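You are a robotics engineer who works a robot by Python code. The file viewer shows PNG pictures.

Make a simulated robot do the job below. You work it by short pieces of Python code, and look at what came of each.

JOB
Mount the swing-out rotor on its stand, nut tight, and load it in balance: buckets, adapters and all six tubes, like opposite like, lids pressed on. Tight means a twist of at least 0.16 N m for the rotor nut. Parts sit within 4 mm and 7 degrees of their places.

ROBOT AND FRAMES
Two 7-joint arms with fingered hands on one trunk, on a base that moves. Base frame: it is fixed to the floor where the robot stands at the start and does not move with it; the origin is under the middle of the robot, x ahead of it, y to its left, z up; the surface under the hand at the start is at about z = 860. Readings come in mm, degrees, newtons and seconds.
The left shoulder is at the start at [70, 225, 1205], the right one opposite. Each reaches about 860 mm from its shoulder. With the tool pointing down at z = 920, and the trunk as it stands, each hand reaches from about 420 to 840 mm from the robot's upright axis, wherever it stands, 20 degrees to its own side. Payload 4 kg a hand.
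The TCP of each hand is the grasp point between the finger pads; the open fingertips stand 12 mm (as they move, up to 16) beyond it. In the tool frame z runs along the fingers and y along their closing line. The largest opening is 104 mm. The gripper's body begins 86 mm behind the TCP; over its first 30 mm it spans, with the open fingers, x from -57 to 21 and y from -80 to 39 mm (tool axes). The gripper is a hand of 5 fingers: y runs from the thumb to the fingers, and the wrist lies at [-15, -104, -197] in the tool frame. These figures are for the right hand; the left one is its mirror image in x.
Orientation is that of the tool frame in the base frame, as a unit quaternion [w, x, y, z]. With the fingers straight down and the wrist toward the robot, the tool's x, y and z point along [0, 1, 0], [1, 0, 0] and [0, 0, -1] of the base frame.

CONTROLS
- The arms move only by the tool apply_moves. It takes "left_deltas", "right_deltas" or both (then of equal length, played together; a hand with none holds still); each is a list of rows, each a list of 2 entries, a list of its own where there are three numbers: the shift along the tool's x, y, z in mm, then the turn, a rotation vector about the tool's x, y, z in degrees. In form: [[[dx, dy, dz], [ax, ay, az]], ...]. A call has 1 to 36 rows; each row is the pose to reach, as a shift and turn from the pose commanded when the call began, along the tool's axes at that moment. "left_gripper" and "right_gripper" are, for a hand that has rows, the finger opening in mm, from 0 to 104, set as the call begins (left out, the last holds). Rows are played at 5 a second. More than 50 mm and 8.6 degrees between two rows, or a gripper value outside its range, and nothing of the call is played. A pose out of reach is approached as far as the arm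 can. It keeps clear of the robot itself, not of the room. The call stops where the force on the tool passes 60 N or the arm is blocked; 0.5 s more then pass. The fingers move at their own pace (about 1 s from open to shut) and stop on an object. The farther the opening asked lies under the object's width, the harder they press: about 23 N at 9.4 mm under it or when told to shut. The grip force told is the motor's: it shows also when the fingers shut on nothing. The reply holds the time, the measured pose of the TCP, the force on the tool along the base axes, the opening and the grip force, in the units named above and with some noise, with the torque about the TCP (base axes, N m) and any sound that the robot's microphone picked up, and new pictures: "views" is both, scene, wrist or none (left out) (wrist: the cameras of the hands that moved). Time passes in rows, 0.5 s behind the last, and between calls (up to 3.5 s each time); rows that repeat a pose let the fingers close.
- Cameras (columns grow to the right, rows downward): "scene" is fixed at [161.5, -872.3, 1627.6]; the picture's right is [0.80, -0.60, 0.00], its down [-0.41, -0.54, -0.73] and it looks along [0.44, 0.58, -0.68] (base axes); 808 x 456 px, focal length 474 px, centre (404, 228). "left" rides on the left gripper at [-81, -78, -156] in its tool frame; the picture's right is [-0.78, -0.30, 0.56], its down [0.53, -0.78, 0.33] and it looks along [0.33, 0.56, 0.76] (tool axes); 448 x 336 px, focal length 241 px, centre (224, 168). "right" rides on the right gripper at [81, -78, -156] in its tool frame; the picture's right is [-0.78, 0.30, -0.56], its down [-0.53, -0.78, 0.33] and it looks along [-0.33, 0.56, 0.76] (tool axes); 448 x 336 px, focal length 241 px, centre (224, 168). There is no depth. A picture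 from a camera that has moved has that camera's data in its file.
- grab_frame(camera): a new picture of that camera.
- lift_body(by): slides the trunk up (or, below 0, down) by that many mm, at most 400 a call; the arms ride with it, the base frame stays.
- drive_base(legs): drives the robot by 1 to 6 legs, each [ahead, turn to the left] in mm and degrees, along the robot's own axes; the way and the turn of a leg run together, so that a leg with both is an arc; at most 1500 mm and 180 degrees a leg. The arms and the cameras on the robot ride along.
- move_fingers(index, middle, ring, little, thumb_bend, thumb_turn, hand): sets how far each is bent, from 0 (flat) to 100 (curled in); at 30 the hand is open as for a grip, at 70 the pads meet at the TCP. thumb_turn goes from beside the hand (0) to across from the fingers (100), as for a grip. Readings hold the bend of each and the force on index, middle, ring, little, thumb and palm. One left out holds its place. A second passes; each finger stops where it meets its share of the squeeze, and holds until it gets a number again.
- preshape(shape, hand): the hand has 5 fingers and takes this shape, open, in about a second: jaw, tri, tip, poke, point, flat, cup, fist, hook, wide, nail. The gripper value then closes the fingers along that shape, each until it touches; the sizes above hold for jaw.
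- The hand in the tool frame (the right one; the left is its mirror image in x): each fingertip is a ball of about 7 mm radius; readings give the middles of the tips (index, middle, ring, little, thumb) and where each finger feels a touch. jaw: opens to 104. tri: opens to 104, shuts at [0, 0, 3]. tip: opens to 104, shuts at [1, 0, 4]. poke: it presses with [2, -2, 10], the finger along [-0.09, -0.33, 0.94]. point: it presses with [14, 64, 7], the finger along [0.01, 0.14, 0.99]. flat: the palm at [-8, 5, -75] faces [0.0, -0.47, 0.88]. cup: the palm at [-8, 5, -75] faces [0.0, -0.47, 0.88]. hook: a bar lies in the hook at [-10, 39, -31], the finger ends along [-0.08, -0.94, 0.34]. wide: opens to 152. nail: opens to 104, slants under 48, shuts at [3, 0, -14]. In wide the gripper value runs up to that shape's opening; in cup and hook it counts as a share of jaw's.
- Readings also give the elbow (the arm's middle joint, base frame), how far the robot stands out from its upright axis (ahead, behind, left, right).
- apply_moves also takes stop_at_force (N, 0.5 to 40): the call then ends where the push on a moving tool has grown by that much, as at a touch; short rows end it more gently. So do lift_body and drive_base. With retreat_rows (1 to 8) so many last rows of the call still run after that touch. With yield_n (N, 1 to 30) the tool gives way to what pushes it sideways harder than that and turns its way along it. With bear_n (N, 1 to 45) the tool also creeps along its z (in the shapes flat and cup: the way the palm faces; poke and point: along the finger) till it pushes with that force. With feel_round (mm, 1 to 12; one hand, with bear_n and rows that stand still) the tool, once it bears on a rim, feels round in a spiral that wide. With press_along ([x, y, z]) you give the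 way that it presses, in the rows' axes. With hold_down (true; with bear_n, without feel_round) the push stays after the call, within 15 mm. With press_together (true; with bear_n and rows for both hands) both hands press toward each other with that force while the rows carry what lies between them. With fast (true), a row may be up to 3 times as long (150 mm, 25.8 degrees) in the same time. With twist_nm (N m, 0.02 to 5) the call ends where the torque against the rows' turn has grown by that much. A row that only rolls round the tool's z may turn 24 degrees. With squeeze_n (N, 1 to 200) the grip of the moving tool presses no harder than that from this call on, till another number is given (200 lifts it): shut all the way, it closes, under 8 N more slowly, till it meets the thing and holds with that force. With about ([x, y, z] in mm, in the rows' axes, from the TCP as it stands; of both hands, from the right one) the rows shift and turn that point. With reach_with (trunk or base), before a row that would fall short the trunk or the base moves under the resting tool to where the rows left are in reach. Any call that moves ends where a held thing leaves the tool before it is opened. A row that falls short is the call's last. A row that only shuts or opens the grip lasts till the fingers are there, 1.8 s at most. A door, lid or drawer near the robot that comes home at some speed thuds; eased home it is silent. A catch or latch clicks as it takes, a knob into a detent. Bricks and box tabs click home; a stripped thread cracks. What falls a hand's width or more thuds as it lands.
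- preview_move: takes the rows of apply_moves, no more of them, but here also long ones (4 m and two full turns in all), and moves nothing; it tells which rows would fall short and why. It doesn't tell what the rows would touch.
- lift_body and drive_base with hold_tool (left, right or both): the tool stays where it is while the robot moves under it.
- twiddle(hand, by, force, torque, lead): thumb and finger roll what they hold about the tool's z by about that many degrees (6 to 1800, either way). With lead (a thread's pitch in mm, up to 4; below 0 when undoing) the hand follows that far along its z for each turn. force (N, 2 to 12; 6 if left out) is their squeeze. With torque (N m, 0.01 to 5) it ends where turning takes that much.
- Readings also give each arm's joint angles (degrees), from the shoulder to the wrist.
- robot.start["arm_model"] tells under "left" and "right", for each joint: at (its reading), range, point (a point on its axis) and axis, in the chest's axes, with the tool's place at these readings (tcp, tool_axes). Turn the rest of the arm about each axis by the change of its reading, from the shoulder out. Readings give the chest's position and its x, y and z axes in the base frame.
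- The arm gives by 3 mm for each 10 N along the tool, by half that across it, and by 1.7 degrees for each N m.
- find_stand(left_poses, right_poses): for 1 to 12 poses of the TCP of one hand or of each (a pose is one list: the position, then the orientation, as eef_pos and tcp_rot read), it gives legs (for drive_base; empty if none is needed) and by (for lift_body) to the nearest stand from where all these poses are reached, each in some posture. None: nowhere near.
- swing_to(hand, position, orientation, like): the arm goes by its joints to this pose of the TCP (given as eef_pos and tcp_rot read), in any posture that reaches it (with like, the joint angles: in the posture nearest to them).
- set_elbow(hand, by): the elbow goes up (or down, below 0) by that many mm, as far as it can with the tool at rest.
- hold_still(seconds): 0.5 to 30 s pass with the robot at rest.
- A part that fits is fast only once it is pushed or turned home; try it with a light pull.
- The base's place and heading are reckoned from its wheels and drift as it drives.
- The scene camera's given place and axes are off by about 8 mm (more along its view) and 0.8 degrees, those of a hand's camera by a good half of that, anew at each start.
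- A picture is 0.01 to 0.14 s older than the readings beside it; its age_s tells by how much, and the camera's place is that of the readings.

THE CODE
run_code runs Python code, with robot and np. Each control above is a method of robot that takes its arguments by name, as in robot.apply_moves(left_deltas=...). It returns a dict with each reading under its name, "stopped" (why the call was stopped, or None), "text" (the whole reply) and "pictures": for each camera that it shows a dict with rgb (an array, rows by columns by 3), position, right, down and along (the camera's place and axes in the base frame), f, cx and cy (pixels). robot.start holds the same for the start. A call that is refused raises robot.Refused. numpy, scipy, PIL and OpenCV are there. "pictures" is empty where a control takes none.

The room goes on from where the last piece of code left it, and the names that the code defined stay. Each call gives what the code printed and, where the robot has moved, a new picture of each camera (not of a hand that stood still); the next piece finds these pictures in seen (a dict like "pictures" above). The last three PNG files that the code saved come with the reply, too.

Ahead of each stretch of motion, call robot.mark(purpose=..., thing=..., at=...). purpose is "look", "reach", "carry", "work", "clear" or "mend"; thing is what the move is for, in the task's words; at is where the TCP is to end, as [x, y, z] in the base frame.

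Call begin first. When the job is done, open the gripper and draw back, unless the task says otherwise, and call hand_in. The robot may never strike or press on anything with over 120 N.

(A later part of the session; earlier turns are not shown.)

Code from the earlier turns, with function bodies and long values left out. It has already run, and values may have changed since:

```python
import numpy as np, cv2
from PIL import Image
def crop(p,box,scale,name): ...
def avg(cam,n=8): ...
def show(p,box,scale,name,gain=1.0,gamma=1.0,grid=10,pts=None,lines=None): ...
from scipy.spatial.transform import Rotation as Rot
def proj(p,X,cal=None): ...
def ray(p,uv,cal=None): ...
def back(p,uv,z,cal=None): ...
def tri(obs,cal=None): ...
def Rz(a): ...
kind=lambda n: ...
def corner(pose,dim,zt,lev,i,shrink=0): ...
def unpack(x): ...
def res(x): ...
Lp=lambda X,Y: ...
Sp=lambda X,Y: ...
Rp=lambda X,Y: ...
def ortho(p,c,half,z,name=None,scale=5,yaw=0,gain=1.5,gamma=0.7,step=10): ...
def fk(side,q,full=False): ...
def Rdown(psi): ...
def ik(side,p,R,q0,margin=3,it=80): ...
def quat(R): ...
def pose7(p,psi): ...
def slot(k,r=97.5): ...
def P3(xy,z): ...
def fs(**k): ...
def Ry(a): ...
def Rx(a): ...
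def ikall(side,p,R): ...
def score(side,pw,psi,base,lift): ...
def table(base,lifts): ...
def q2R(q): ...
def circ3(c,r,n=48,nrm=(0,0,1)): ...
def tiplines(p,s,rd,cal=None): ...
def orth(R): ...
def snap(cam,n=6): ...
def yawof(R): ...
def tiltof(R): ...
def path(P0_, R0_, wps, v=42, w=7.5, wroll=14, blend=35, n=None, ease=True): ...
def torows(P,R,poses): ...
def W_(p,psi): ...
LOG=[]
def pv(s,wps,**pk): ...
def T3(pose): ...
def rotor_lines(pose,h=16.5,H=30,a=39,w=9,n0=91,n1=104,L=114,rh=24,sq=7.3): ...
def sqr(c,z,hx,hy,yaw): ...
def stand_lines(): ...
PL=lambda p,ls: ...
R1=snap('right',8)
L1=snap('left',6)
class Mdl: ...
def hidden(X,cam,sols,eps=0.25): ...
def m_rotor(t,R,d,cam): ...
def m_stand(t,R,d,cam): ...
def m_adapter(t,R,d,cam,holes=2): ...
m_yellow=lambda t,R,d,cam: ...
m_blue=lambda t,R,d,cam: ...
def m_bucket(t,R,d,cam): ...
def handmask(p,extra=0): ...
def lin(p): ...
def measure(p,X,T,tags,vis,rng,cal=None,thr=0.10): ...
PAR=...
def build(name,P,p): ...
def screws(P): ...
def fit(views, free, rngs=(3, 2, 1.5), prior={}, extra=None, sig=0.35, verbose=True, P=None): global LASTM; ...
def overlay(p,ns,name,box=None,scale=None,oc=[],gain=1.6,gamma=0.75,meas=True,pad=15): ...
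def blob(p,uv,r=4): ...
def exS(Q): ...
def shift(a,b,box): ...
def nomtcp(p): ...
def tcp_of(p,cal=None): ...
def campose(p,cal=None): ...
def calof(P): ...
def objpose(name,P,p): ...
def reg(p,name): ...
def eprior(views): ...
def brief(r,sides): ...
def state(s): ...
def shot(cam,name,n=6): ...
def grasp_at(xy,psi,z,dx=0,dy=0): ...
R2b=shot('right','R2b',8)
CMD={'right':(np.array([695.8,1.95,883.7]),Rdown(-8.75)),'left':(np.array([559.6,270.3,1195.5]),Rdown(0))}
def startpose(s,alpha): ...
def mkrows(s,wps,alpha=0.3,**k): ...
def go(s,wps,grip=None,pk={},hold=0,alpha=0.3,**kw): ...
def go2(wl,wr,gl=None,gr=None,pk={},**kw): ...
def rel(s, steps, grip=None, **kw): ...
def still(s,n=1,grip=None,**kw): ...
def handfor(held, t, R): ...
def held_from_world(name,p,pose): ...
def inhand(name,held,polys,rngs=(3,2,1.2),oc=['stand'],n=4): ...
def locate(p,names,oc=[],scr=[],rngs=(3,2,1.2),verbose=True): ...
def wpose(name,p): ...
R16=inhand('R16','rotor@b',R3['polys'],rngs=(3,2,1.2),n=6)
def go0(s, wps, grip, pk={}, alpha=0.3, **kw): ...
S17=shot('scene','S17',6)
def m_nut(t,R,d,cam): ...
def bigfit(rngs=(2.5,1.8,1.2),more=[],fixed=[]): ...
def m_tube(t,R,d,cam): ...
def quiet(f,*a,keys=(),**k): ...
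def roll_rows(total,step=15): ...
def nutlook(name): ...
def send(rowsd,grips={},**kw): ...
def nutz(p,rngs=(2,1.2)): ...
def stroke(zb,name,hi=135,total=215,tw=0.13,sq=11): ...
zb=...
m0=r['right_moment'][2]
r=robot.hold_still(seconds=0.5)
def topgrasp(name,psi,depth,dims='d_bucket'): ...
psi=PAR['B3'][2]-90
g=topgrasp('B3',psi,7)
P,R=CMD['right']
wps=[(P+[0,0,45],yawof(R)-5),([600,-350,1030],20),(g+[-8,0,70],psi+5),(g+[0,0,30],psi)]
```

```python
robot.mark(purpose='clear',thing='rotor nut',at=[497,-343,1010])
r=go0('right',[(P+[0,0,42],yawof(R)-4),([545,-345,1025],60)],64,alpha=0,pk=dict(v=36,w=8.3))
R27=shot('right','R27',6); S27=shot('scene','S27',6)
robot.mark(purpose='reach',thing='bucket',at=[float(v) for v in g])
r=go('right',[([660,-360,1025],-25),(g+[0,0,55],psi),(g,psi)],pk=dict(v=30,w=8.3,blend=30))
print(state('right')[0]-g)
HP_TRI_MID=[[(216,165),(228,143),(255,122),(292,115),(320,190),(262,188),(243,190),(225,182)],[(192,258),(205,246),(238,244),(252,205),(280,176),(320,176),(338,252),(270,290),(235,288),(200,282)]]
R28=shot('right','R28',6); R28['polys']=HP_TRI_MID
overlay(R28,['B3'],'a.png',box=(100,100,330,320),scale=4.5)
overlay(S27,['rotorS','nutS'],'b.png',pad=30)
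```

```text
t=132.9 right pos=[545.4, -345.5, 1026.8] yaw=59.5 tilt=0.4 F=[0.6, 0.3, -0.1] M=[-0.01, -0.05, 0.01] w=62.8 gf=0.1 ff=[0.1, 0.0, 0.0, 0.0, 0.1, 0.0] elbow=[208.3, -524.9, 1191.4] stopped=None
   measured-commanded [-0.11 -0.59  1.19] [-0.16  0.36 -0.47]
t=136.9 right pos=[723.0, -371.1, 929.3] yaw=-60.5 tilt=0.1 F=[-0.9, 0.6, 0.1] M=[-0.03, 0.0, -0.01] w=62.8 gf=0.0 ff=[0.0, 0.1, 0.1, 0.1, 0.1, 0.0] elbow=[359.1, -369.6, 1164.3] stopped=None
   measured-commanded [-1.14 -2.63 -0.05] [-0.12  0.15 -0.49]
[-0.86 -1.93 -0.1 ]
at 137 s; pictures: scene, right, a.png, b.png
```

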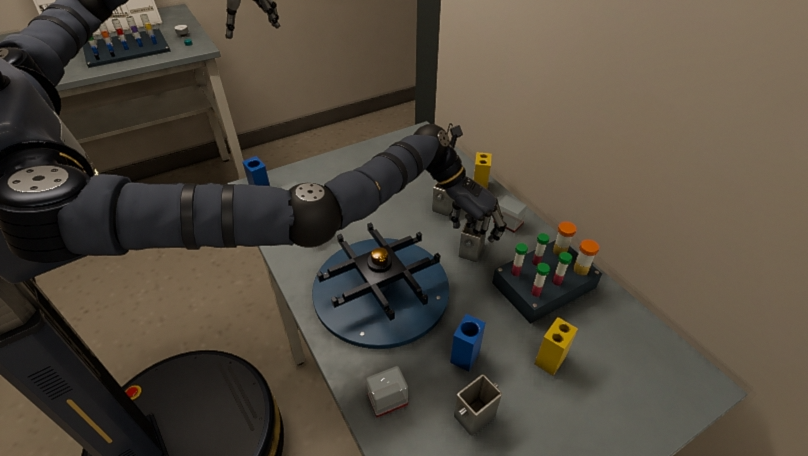

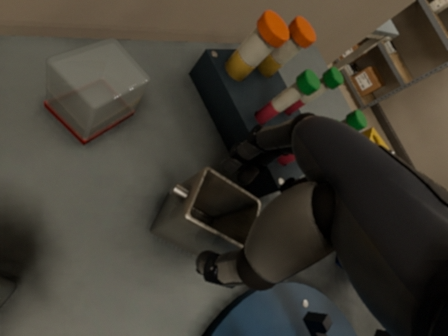

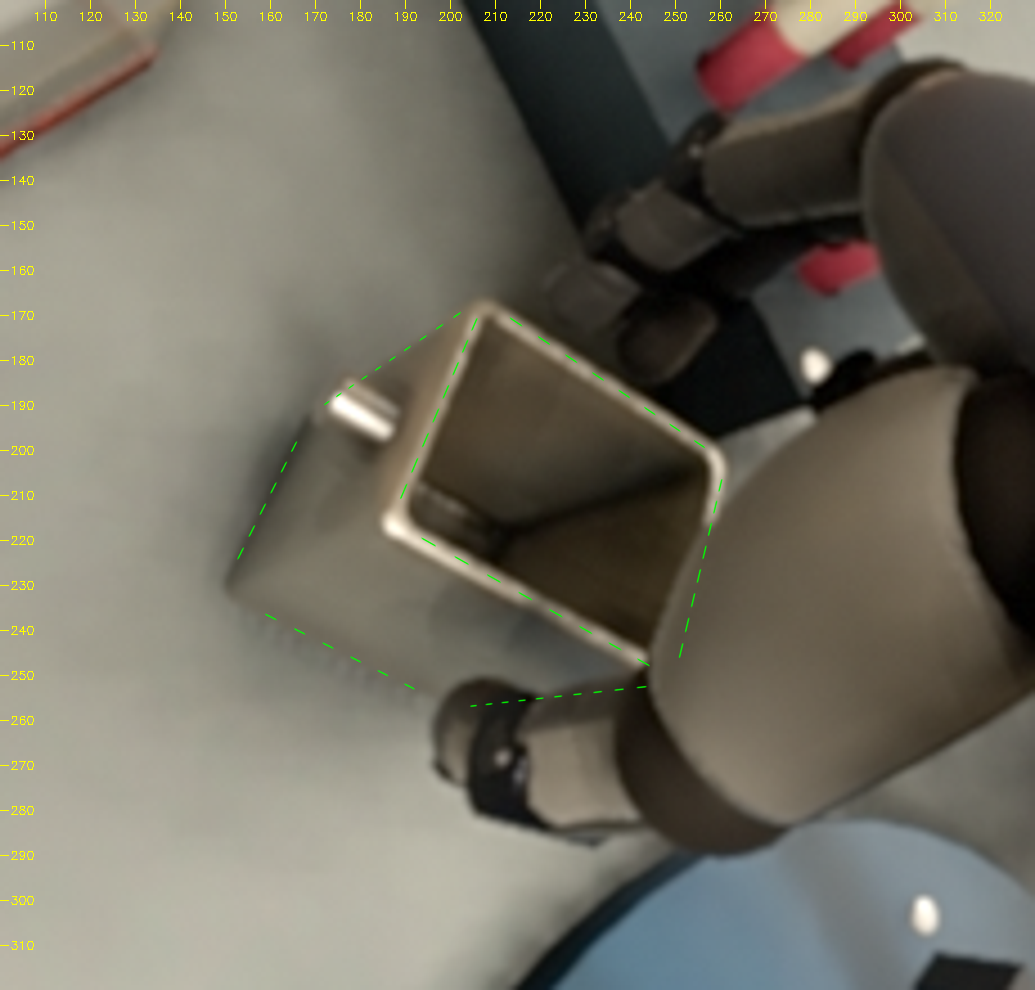

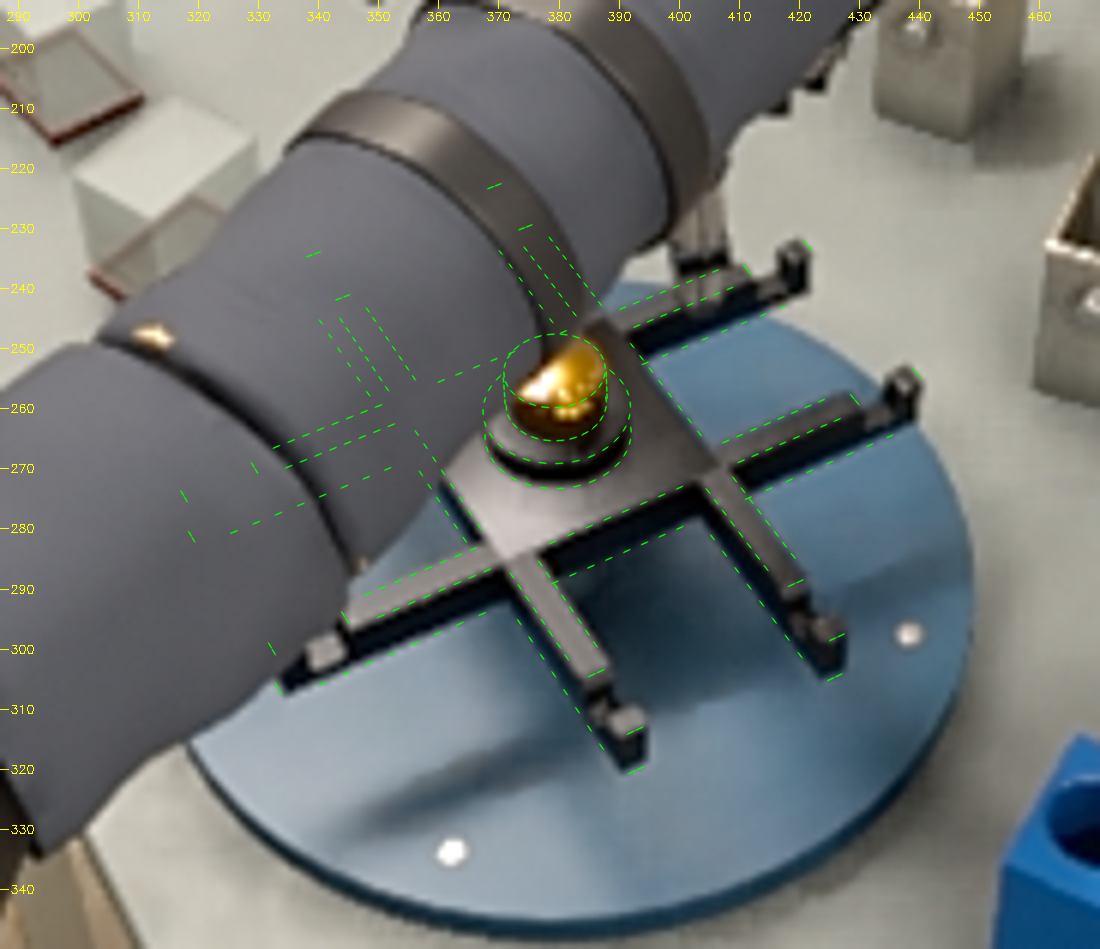

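```python
r=still('right',2,grip=0); print(r.get('right_touch'),r['right_fingertips'])
R29=shot('right','R29',6); R29['polys']=[[(214,172),(226,150),(250,128),(292,115),(320,190),(262,195),(243,192),(222,182)],[(196,246),(208,236),(240,238),(252,205),(280,176),(320,176),(338,252),(270,286),(235,278),(204,268)]]
HP_B=R29['polys']
held_from_world('B@a',R29,PAR['B3']); print(PAR['B@a'])
fit([(R29,['B@a'])],['B@a'],prior={'B@a':(None,np.array([3,3,1,3,2,2]))},rngs=(3,2,1.2))
overlay(R29,['B@a'],'a.png',box=(130,140,300,290),scale=6)
# side view of an arm: rectify the plane y=+40 (outer face) of the rotor's left-far arm
def plane_view(p,o,ex,ez,xr,zr,scale,name,gain=2.5,gamma=0.6):
    xs=np.arange(xr[0],xr[1],1/scale);zs=np.arange(zr[1],zr[0],-1/scale)
    W=o+xs[None,:,None]*ex+zs[:,None,None]*ez; uv=proj(p,W)
    im=cv2.remap(p['rgbf'].astype(np.float32),(uv[...,0]-0.5).astype(np.float32),(uv[...,1]-0.5).astype(np.float32),cv2.INTER_CUBIC)
    im=np.ascontiguousarray(np.clip(255*(np.clip(im*gain,0,255)/255)**gamma,0,255).astype(np.uint8))
    for x in range(int(xr[0]),int(xr[1]),5):
        X=int((x-xr[0])*scale);cv2.line(im,(X,0),(X,10),(255,255,0),1);cv2.putText(im,str(x),(X-10,24),cv2.FONT_HERSHEY_SIMPLEX,0.45,(255,255,0),1)
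    for z in range(int(zr[0]),int(zr[1]),5):
        Z=int((zr[1]-z)*scale);cv2.line(im,(0,Z),(10,Z),(255,255,0),1);cv2.putText(im,str(z),(12,Z+4),cv2.FONT_HERSHEY_SIMPLEX,0.45,(255,255,0),1)
    if name: Image.fromarray(im).save(name)
    return im
t,R=objpose('rotor@b',PAR,R16)
fit([(R16,['rotor@b'])],['rotor@b'],rngs=(2,1.2),verbose=False); t,R=objpose('rotor@b',PAR,R16)
a=plane_view(R16,t+R@[30,0,0],R[:,1],R[:,2],(80,125),(-5,30),18,None)
t,R=T3(PAR['rotorS']); b=plane_view(S17,t+R@[0,-40,0],-R[:,0],R[:,2],(80,125),(-5,30),18,None,gain=1.6)
Image.fromarray(np.concatenate([a,b],1)).save('b.png')
```

```text
t=138.9 right pos=[723.0, -371.5, 929.4] yaw=-60.5 tilt=0.1 F=[0.4, 0.2, 0.3] M=[0.02, -0.01, 0.05] w=35.7 gf=23.2 ff=[10.9, 11.3, 0.1, 0.1, 22.1, 0.0] elbow=[359.1, -369.6, 1164.3] stopped=None
   measured-commanded [-1.18 -3.03  0.01] [-0.05  0.11 -0.5 ]
[[7.6, 21.2, 3.7], [-8.9, 20.8, 4.3], None, None, [0.3, -22.6, 2.8]] [[7.8, 25.2, 3.7], [-9.6, 25.1, 4.4], [-24.1, -6.9, -62.0], [-36.1, -7.3, -69.0], [-0.2, -27.5, 3.8]]
[ -1.59   1.94 -67.42  90.35   0.    -0.01]
B@a [ -2.57   3.34 -67.22  89.73   0.31  -0.9 ] +- [0.59 0.22 0.84 0.39 0.34 0.14]
r:B@a:29:0.15
at 139 s; pictures: scene, right, a.png, b.png
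```

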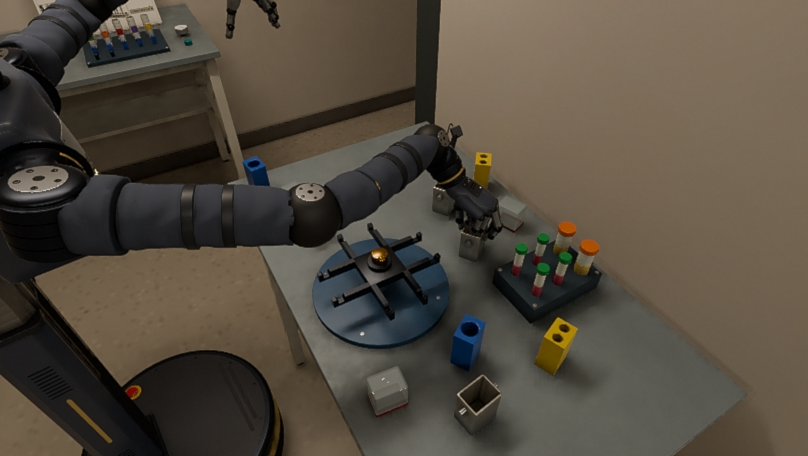

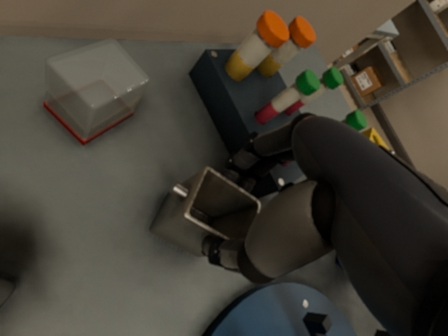

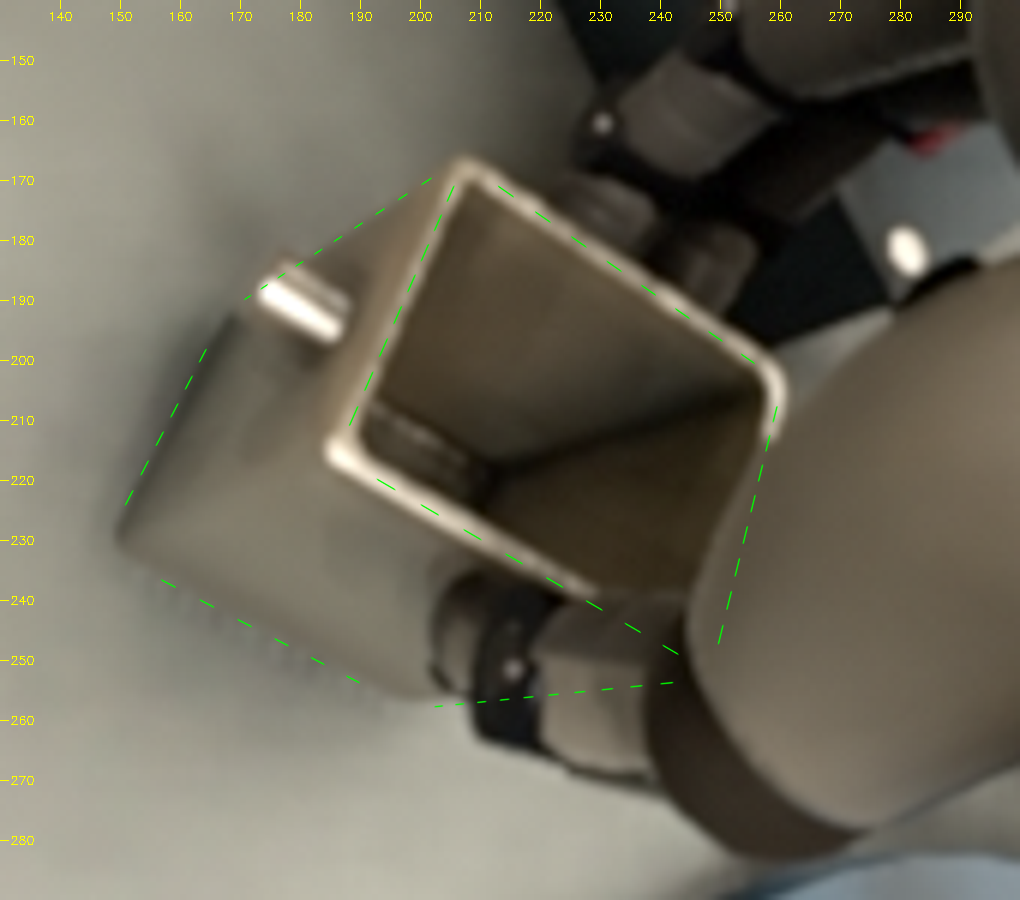

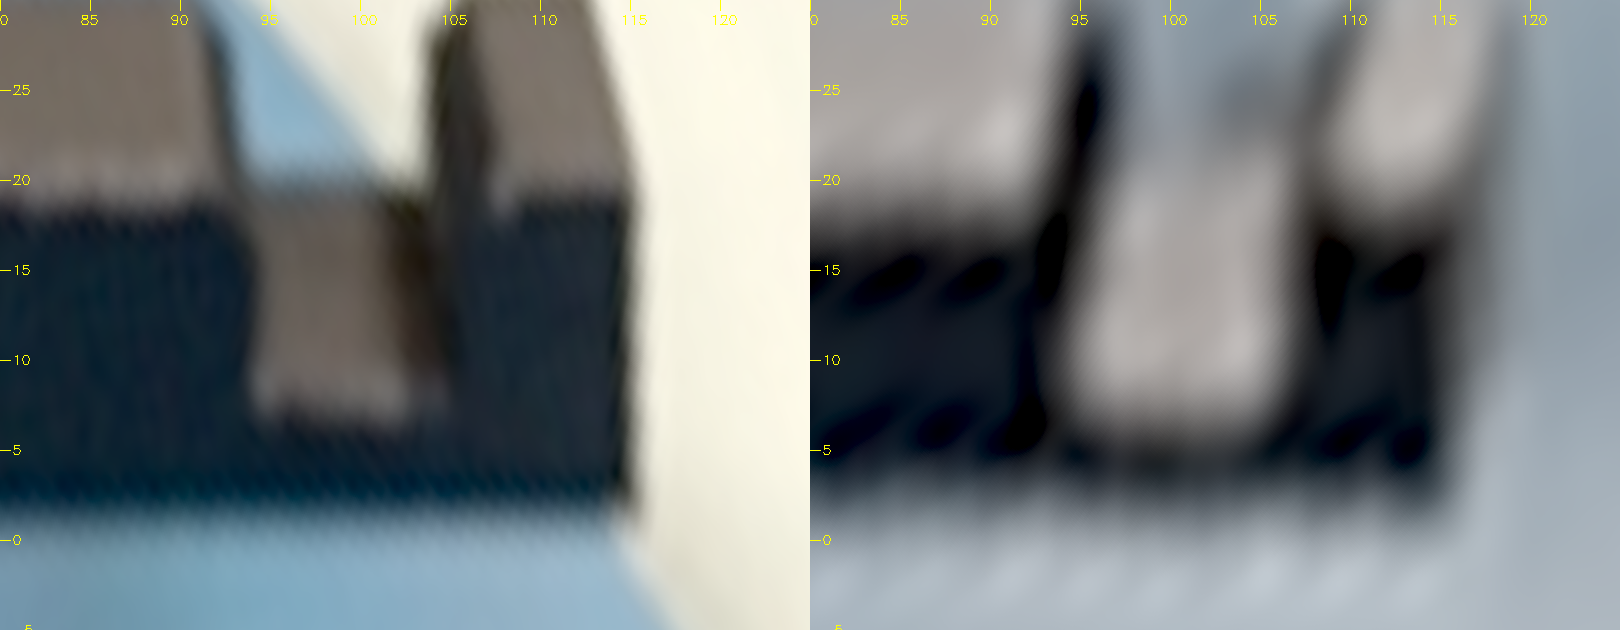

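```python
def onplane(p,uv,o,n):
    t,d=ray(p,uv); return t+d*((o-t)@n)/(d@n)
t,R=objpose('B3',PAR,R28)
for uv in [(186,193),(175.5,187.5)]: print(R.T@(onplane(R28,uv,t,R[:,1])-t))
t,R=objpose('B1',PAR,R2b)
print(R.T@(tri([(R2b,(269,51.5)),(L1,(357.5,33.6)),(R1,(152.5,20.5))])[0]-t))
fit([(R29,['B@a:ridge'])],['B@a'],prior={'B@a':(held_from_world('tmp',R29,PAR['B3']),np.array([3,3,0.5,3,0.7,0.7]))},rngs=(2,1.2))
ROT=PAR['rotorS']
def slotpose(k,z=0,r=100):
    ro=PAR['rotorS']; a={'N':0,'W':90,'S':180,'E':270}[k]+ro[3]
    return np.array([ro[0]+r*np.cos(np.radians(a)),ro[1]+r*np.sin(np.radians(a)),z]),a
def bestR(held,a,psi):
    # object yaw (long axis tangential) that keeps the hand nearest to yaw psi
    th=PAR[held][3]; c=[a+90+180*k for k in range(-4,4)]
    return Rz(min(c,key=lambda y:abs(y-th-psi)))
tS,aS=slotpose('S',955); RS=bestR('B@a',aS,-7); Pg,Rg=handfor('B@a',tS,RS); print(tS,Pg,yawof(Rg),tiltof(Rg))
P,R=CMD['right']
wps=[(P+[0,0,75],R),([600,-360,1065],-40),(Pg+[15,0,35],Rg),(Pg,Rg)]
pv('right',wps+[(Pg-[0,0,80],Rg)],v=34)
```

```text
[30.1  -0.   60.24]
[38.77 -0.   59.15]
[38.39  0.21 59.34]
B@a [ -1.72   1.78 -67.42  89.76  -0.15   0.13] +- [1.01 0.97 0.5  0.52 0.65 0.65]
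r:B@a:12:0.10
[ 399.3  -329.19  955.  ] [ 400.95 -331.33 1022.41] -6.691879759277979 0.1959824375544436
17 rows: every row is in reach
right fingertips at the last pose, as now bent (base frame): [[428.0, -326.0, 938.0], [426.0, -343.0, 938.0], [392.0, -355.0, 1004.0], [390.0, -365.0, 1010.0], [374.0, -327.0, 939.0]]
at 139 s; pictures: scene
```

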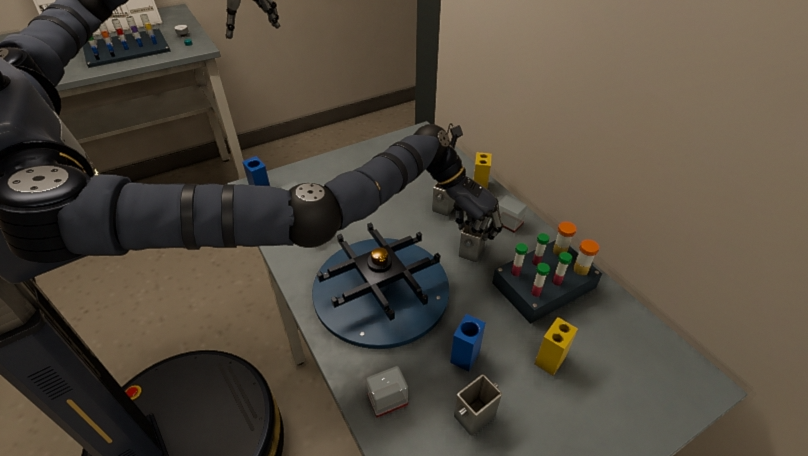

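```python
robot.mark(purpose='carry',thing='bucket',at=[float(Pg[0]),float(Pg[1]),944.0])
r=go('right',wps,pk=dict(v=34)); print(r.get('right_touch'))
R30=shot('right','R30',8); R30['polys']=HP_B
h0=PAR['B@a'].copy()
fit([(R30,['B@a'],['rotorS'])],['B@a'],prior={'B@a':(None,np.array([2,2,0.7,2,1.5,1.5]))},rngs=(3,2,1.2))
locate(R30,['rotorS','stand:disc'],['B@a'])
print(wpose('B@a',R30),slotpose('S'))
overlay(R30,['B@a','rotorS'],'a.png',box=(60,60,330,320),scale=4.2)
```

```text
t=142.4 right pos=[399.6, -328.7, 1021.8] yaw=-7.1 tilt=0.3 F=[0.5, 0.2, -2.1] M=[0.02, -0.02, -0.03] w=35.1 gf=23.1 ff=[10.7, 11.2, 0.0, 0.0, 21.9, 0.0] elbow=[81.6, -557.6, 1216.6] stopped=None
   measured-commanded [-1.14  3.2  -0.51] [-0.08  0.11 -0.5 ]
[[8.1, 20.8, 3.9], [-9.6, 21.0, 4.4], None, None, [-0.8, -22.9, 3.5]]
B@a [ -1.94   1.64 -67.56  89.9   -0.04   0.59] +- [0.3  0.18 0.63 0.35 0.21 0.13]
r:B@a:32:0.07
e_R30 [ 0.31 -0.37  1.3   0.01  0.05  0.02] +- [0.14 0.17 0.24 0.07 0.06 0.05]
r:rotorS:158:0.09 r:stand:74:0.13
(array([ 398.27, -326.48,  955.47]), array([82.87,  0.23,  0.54])) (array([ 399.3 , -329.19,    0.  ]), np.float64(173.06910929957314))
at 142 s; pictures: scene, right, a.png
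```

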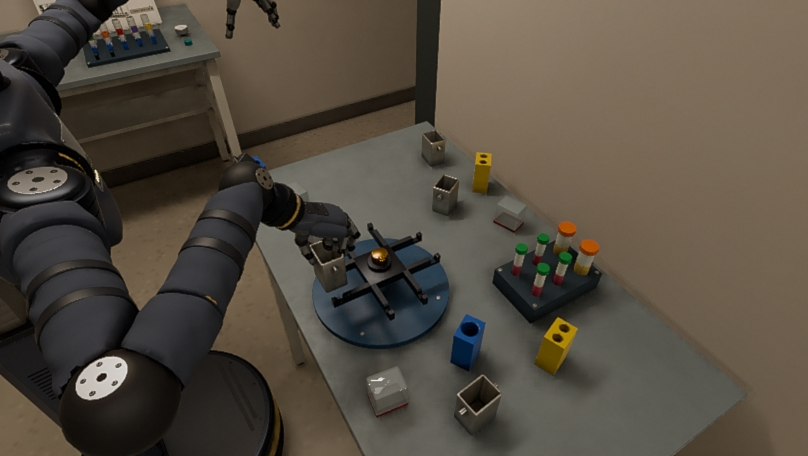

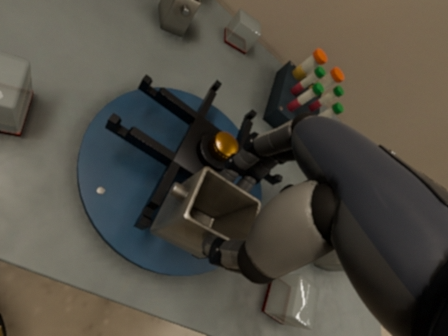

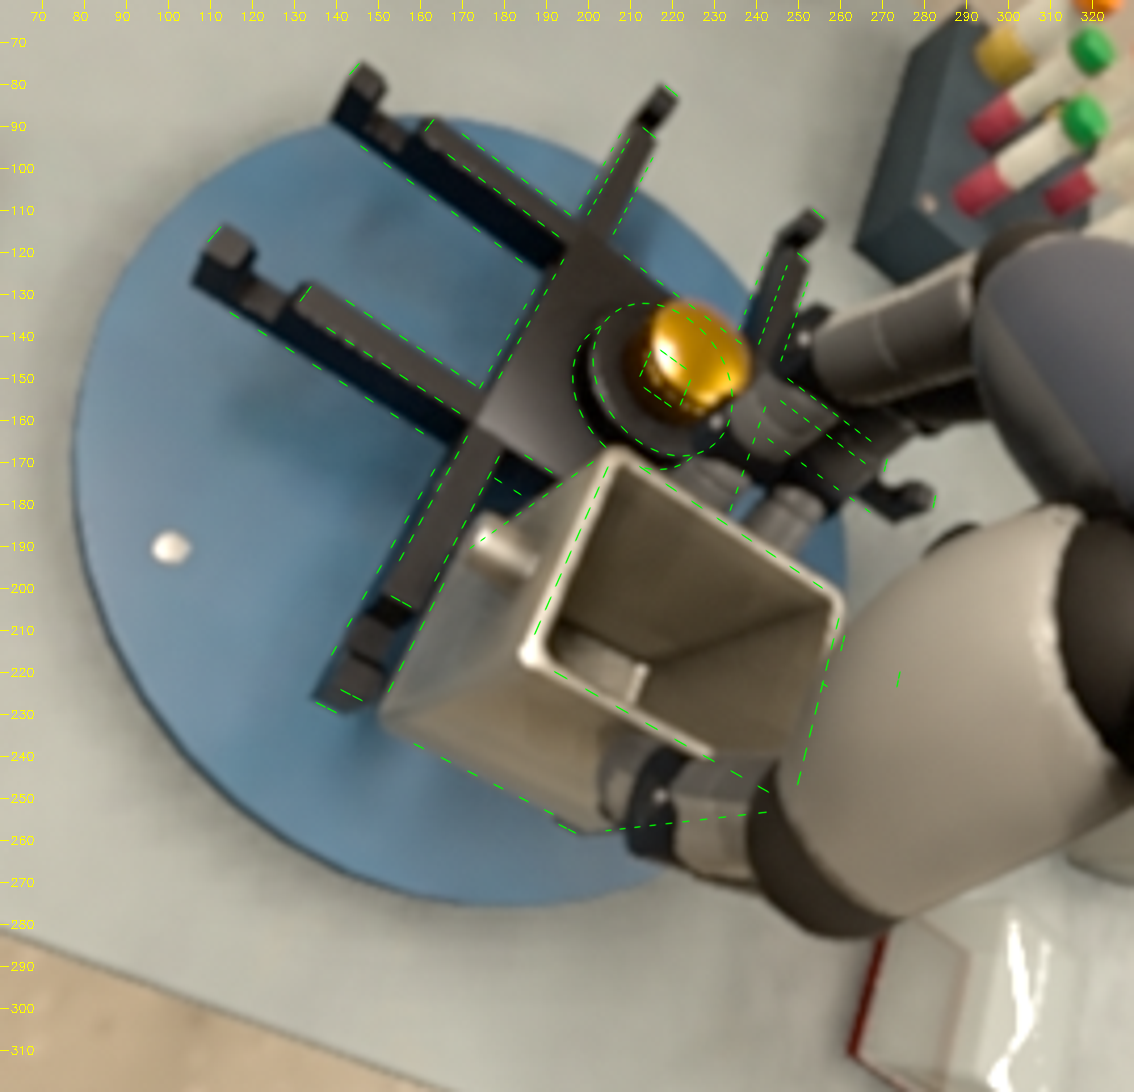

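```python
def corr(s,held,p,tT,RT,piv=(0,0,0),gain=1.0,rot=(1,1,1)):
    # commanded pose that brings the held thing's pivot point to the target's
    t,R=objpose(held,PAR,p); piv=np.array(piv,float)
    rv=Rot.from_matrix(RT@R.T).as_rotvec()*np.array(rot); dR=Rot.from_rotvec(rv).as_matrix()
    a=t+R@piv; b=np.array(tT)+RT@piv; Pm,Rm=tcp_of(p)
    d=(a+(b-a)*np.array([gain,gain,1])+dR@(Pm-a))-Pm
    print('   error',b-a,'turn',np.degrees(Rot.from_matrix(RT@R.T).as_rotvec()))
    P,Rc=CMD[s]; return P+d,orth(dR@Rc)
def look(s,name,held,polys,statics,sd=[1,1,0.5,1,0.7,0.7],box=None,n=6,oc=[],rngs=(2.5,1.5),fn='a.png',tags=''):
    p=shot(s,name,n); p['polys']=polys
    locate(p,statics,[held]+oc,verbose=False)
    fit([(p,[held+tags],[x.split(':')[0] for x in statics]+oc)],[held],prior={held:(None,np.array(sd,float))},rngs=rngs)
    print('   e',PAR[p['drift']],'world',*wpose(held,p))
    if box: overlay(p,[held]+[x.split(':')[0] for x in statics],fn,box=box,scale=min(1000/(box[2]-box[0]),900/(box[3]-box[1])))
    return p
tS,aS=slotpose('S',946.5)
Pn,Rn=corr('right','B@a',R30,tS,RS,piv=(0,0,15),gain=0.85,rot=(0.5,0.5,1))
r=go('right',[(Pn,Rn)],pk=dict(v=5),alpha=0)
R31=look('right','R31','B@a',HP_B,['rotorS','stand:disc'])
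Pn,Rn=corr('right','B@a',R31,tS,RS,piv=(0,0,15))
```

```text
error [ 0.95 -2.84 -8.97] turn [ 0.51 -0.3   0.2 ]
t=143.7 right pos=[401.5, -331.9, 1012.6] yaw=-7.1 tilt=0.4 F=[-0.1, -0.4, -1.1] M=[-0.01, -0.01, 0.03] w=34.6 gf=22.9 ff=[10.0, 11.8, 0.0, 0.1, 21.7, 0.0] elbow=[78.2, -557.1, 1218.3] stopped=None
   measured-commanded [-0.19  1.64 -0.09] [-0.47  0.29 -0.77]
B@a [ -2.51   2.06 -67.61  92.45   0.46  -0.15] +- [0.27 0.15 0.44 0.32 0.19 0.12]
r:B@a:35:0.09
   e [0.37 0.12 1.28 0.06 0.08 0.03] world [ 399.4  -329.8   946.84] [85.36  0.77 -0.13]
   error [-0.31  0.66 -0.34] turn [-0.21 -0.75 -2.29]
at 144 s; pictures: scene, right
```

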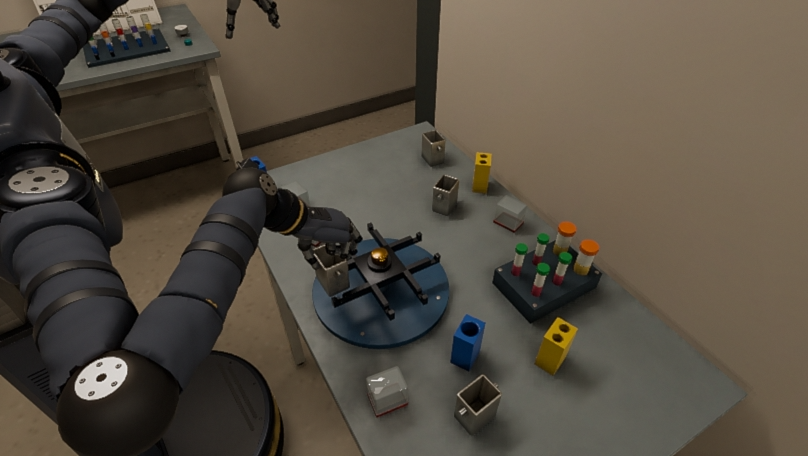

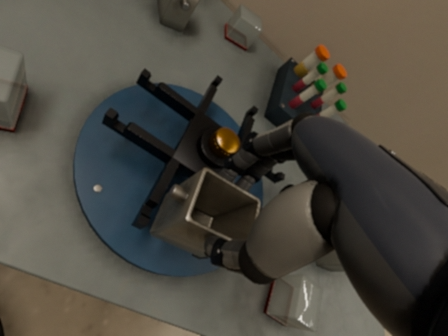

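```python
overlay(R31,['B@a'],'a.png',box=(135,150,285,275),scale=7)
print(LOG[-2]['right_fingertips'],LOG[-1]['right_fingertips'])
a=(np.clip(R30['rgbf'].mean(-1)*2,0,255));b=(np.clip(R31['rgbf'].mean(-1)*2,0,255))
d=dict(R31);d['rgbf']=np.stack([a,b,b],-1); show(d,(135,150,285,275),7,'b.png')
```

```text
[[7.8, 25.2, 3.7], [-9.6, 25.1, 4.4], [-25.3, -4.6, -66.4], [-36.4, -5.9, -70.2], [-0.2, -27.5, 3.8]] [[9.2, 24.5, 3.5], [-8.4, 26.0, 3.5], [-25.3, -4.6, -66.4], [-36.4, -5.9, -70.2], [-2.0, -27.9, 2.5]]
at 144 s; pictures: a.png, b.png
```

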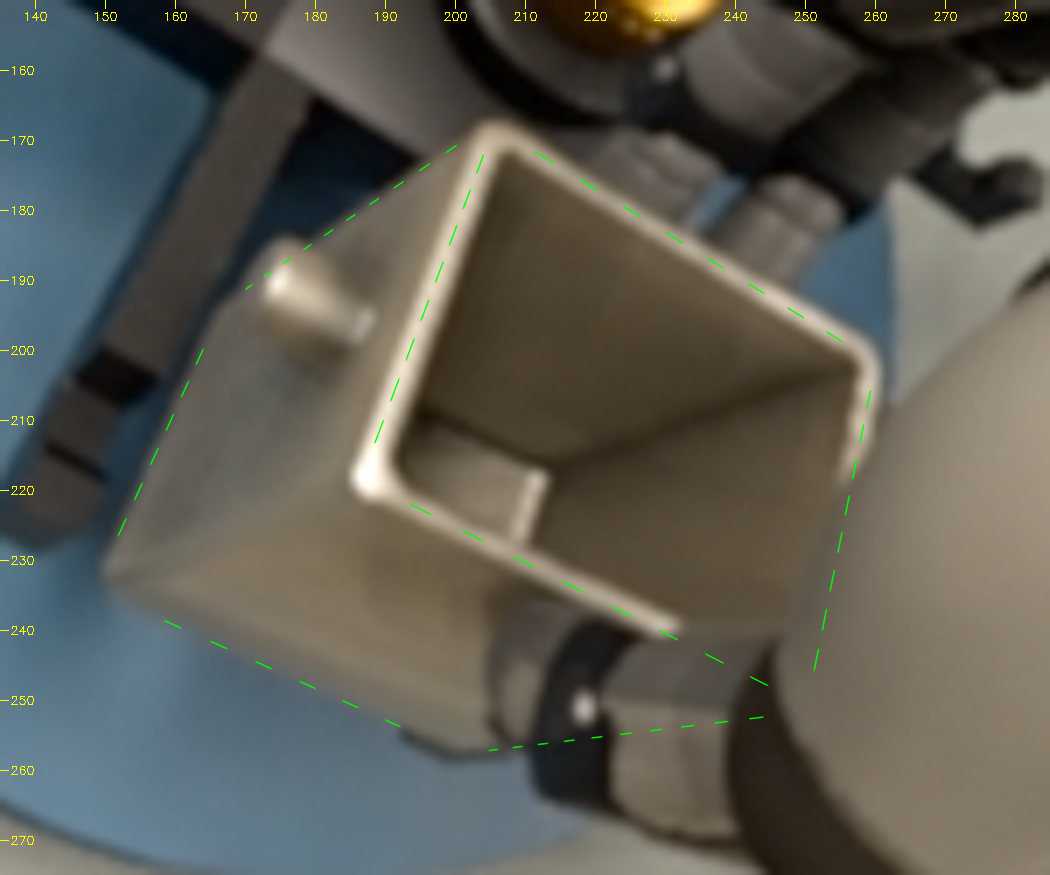

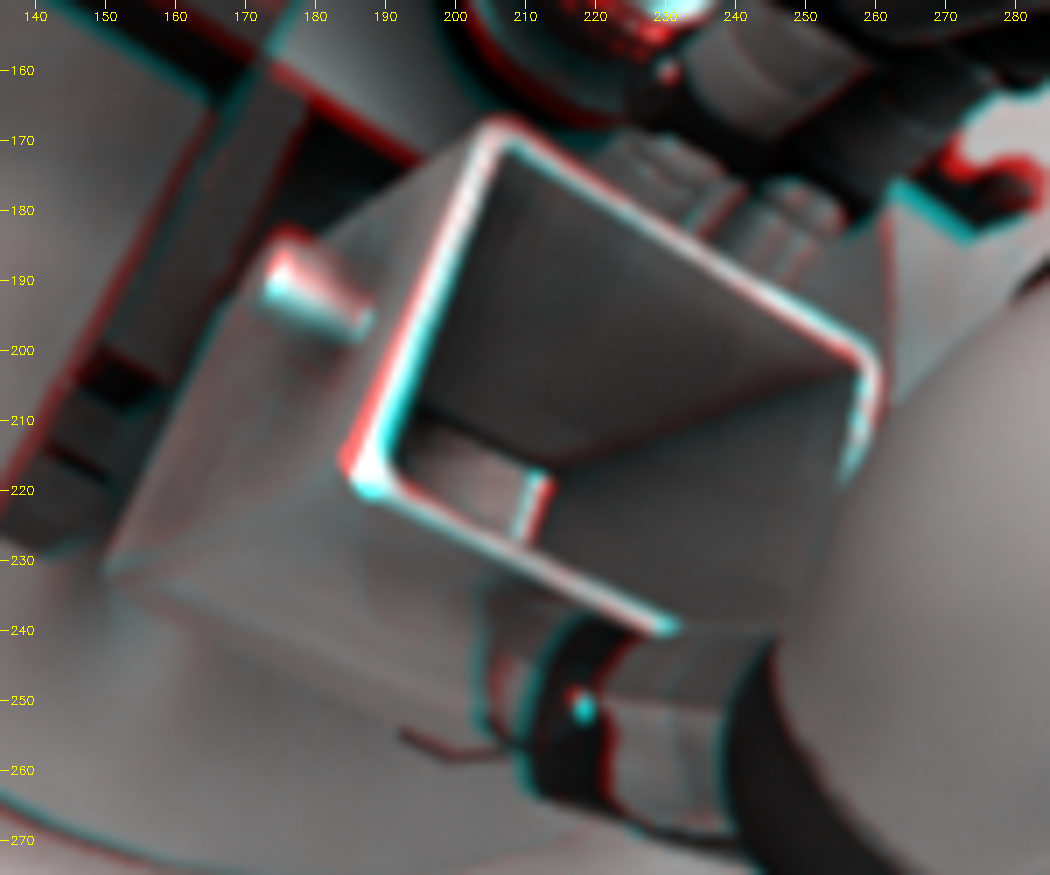

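```python
Pn,Rn=corr('right','B@a',R31,tS,RS,piv=(0,0,15),gain=0.8,rot=(0.5,0.5,0.85))
r=go('right',[(Pn-[0,0,2],Rn),(Pn-[0,0,76],Rn)],pk=dict(v=5,blend=2),alpha=0,stop_at_force=4); print(r['right_fingertips'])
R32=look('right','R32','B@a',HP_B,['rotorS','stand:disc'],box=(60,60,330,320),sd=[1.5,1.5,0.7,2,1,1],rngs=(3.5,2.5,1.5))
```

```text
error [-0.31  0.66 -0.34] turn [-0.21 -0.75 -2.29]
t=147.6 right pos=[401.1, -333.2, 946.2] yaw=-8.9 tilt=0.4 F=[-2.4, 1.7, -2.2] M=[0.0, 0.02, 0.06] w=34.2 gf=23.1 ff=[9.9, 11.7, 0.1, 0.1, 23.5, 0.0] elbow=[88.6, -555.2, 1209.2] stopped=stopped in row 17 (right hand): the force on the tool changed by as much as was asked; the commanded pose now lies on the row's line, as far along as the tool got
   > stopped in row 17 (right hand): the force on the tool changed by as much as was asked; the commanded pose now lies on the row's line, as far along as the tool got
[[9.9, 23.5, 3.2], [-8.6, 24.9, 3.6], [-25.3, -4.6, -66.4], [-36.4, -5.9, -70.2], [0.6, -28.3, 3.3]]
B@a [ -3.06   2.7  -67.55  91.12   0.42  -0.09] +- [0.21 0.45 0.59 0.35 0.16 0.31]
r:B@a:23:0.12
   e [-0.84  0.04  0.97 -0.08 -0.01  0.43] world [ 399.13 -329.47  879.97] [82.72  0.05 -0.2 ]
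at 148 s; pictures: scene, right, a.png
```

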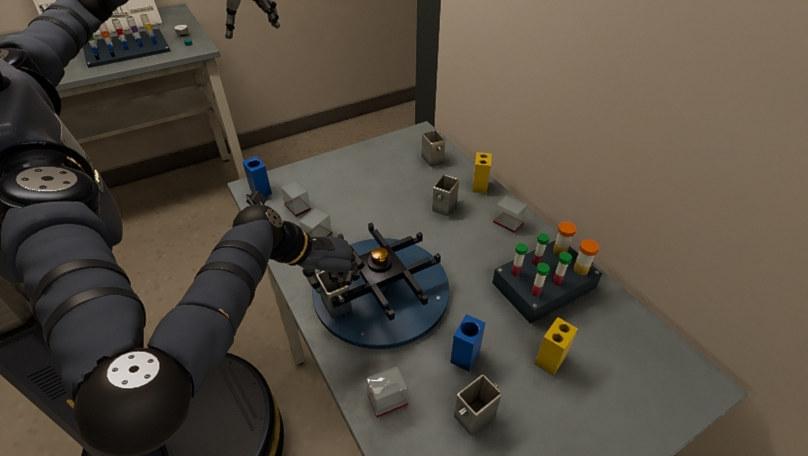

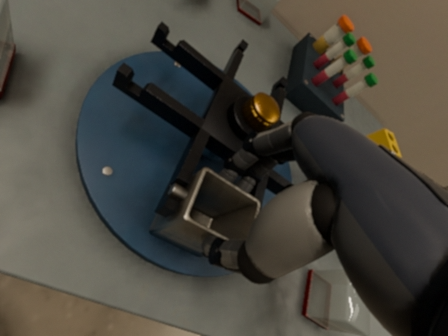

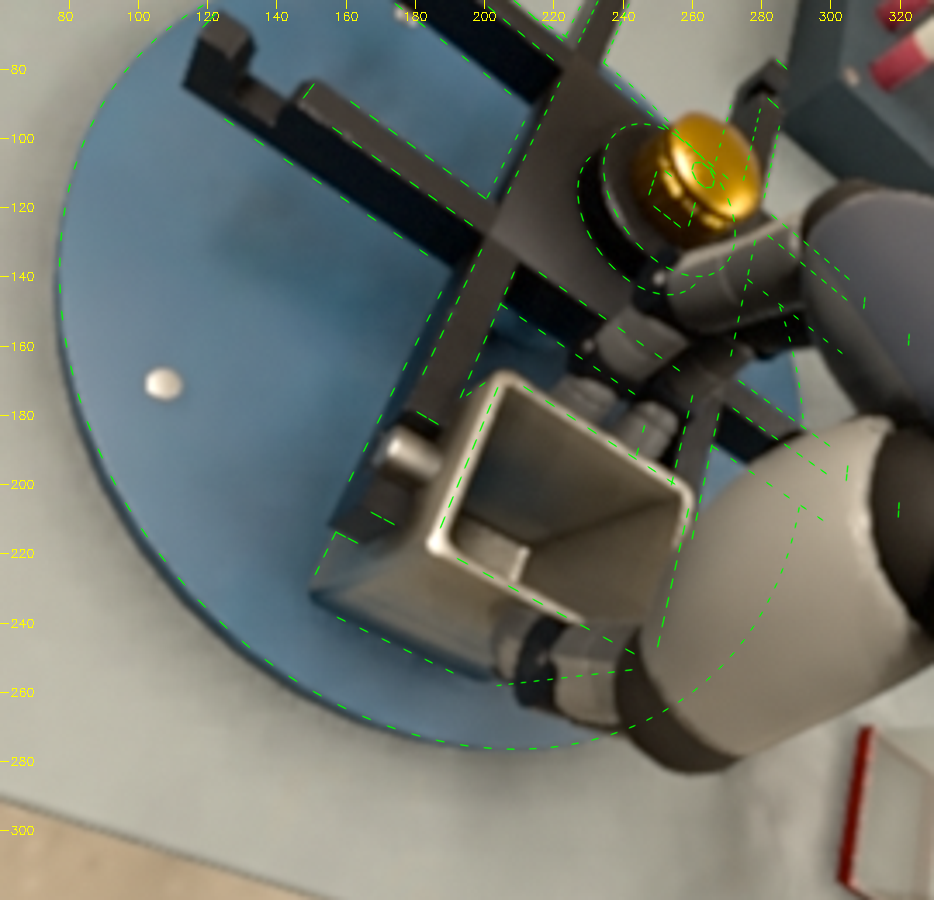

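```python
r=rel('right',[(-0.8,0.5,-1.5),(-1,0.6,-3),(-1,0.6,-4.5),(-1,0.6,-6),(-1,0.6,-7.5)],stop_at_force=6); print(r['right_fingertips'])
R33=look('right','R33','B@a',HP_B,['rotorS','stand:disc'],box=(130,130,300,290),sd=[1.5,1.5,0.7,2,1,1],rngs=(3.5,2.5,1.5),oc=['nutS'])
```

```text
t=149.1 right pos=[402.7, -330.9, 944.8] yaw=-8.8 tilt=0.6 F=[-0.8, 0.4, 1.5] M=[-0.01, 0.01, 0.01] w=34.3 gf=22.7 ff=[10.7, 12.0, 0.1, 0.0, 23.2, 0.0] elbow=[89.5, -555.4, 1207.4] stopped=stopped in row 5 (right hand): the force on the tool changed by as much as was asked; the commanded pose now lies on the row's line, as far along as the tool got
   > stopped in row 5 (right hand): the force on the tool changed by as much as was asked; the commanded pose now lies on the row's line, as far along as the tool got
[[9.9, 23.5, 3.2], [-8.6, 24.9, 3.6], [-25.3, -4.6, -66.4], [-36.4, -5.9, -70.2], [0.6, -28.3, 3.3]]
B@a [ -2.84   2.97 -67.19  90.74   0.27  -0.27] +- [0.2  0.39 0.6  0.35 0.16 0.26]
r:B@a:22:0.13
   e [-0.67 -1.67  0.54  0.05  0.29  0.65] world [ 399.29 -329.06  878.02] [82.58  0.02 -0.44]
at 149 s; pictures: scene, a.png
```

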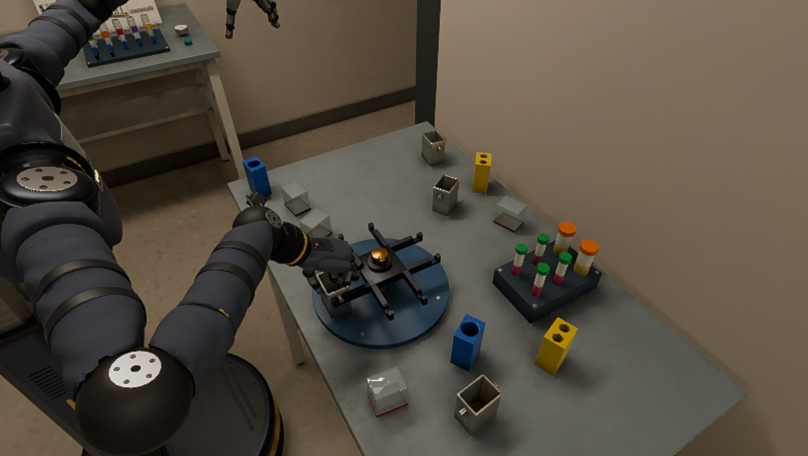

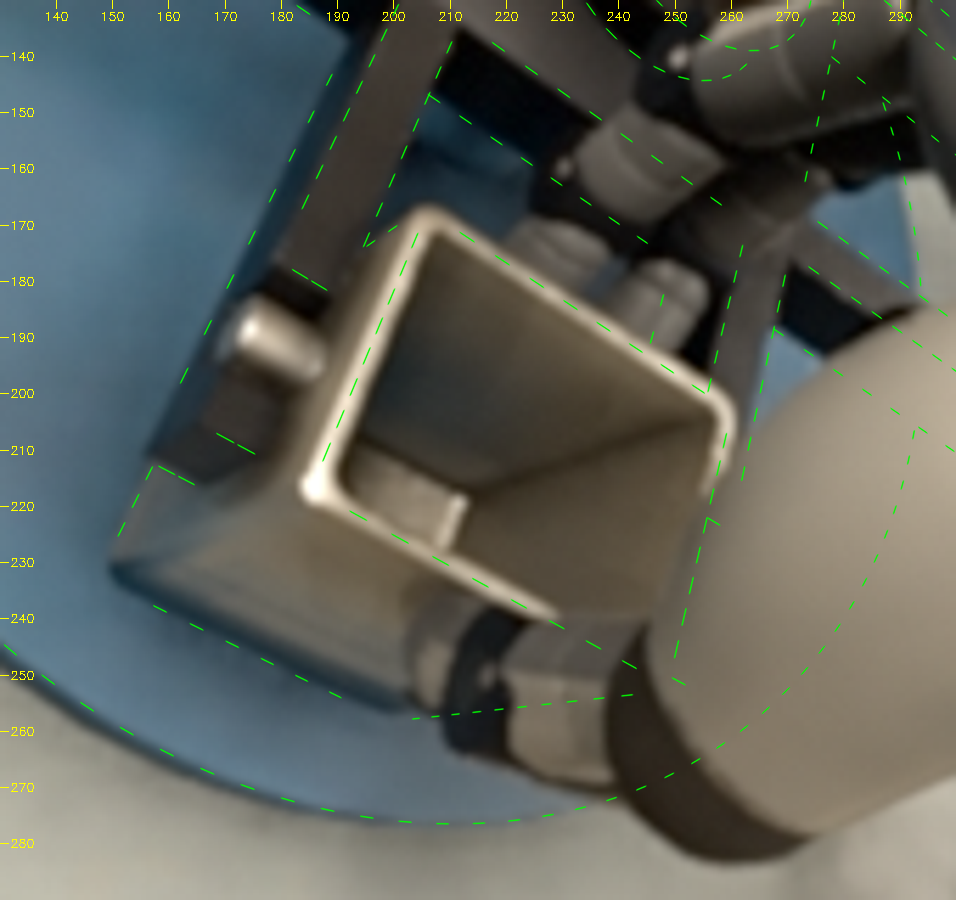

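```python
P,R=CMD['right']
robot.mark(purpose='clear',thing='bucket',at=[410,-350,1020])
r=go0('right',[(P+[0,0,48],yawof(R)),([425,-400,1030],-25)],64,alpha=0,pk=dict(v=36))
R34=shot('right','R34',6); S34=shot('scene','S34',6)
psi=PAR['B4'][2]-270; g=topgrasp('B4',psi,7); print(g,psi)
robot.mark(purpose='reach',thing='bucket',at=[float(v) for v in g])
wps=[([465,-600,1020],-78),(g+[0,0,55],psi),(g,psi)]
pv('right',wps,v=32,w=8.3,blend=30)
PAR['BS']=np.array([399.3,-329.2,878,83,0,0.])
overlay(S34,['rotorS','BS'],'b.png',pad=30,oc=['nutS'])
overlay(R34,['rotorS','BS','stand'],'a.png',box=(0,0,448,336),scale=3,oc=['nutS'])
```

```text
t=151.8 right pos=[423.6, -400.7, 1028.2] yaw=-25.3 tilt=0.2 F=[0.5, -0.4, 0.1] M=[-0.01, -0.01, 0.0] w=63.9 gf=0.0 ff=[0.0, 0.0, 0.0, 0.0, 0.0, 0.0] elbow=[72.2, -556.8, 1219.4] stopped=None
   measured-commanded [-0.73 -1.03 -1.24] [ 0.15  0.09 -0.26]
[ 471.65 -653.81  929.62] -88.71852165019808
12 rows: every row is in reach
right fingertips at the last pose, as now bent (base frame): [[481.0, -694.0, 925.0], [463.0, -694.0, 925.0], [446.0, -648.0, 984.0], [435.0, -648.0, 991.0], [470.0, -615.0, 926.0]]
at 152 s; pictures: scene, right, b.png, a.png
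```

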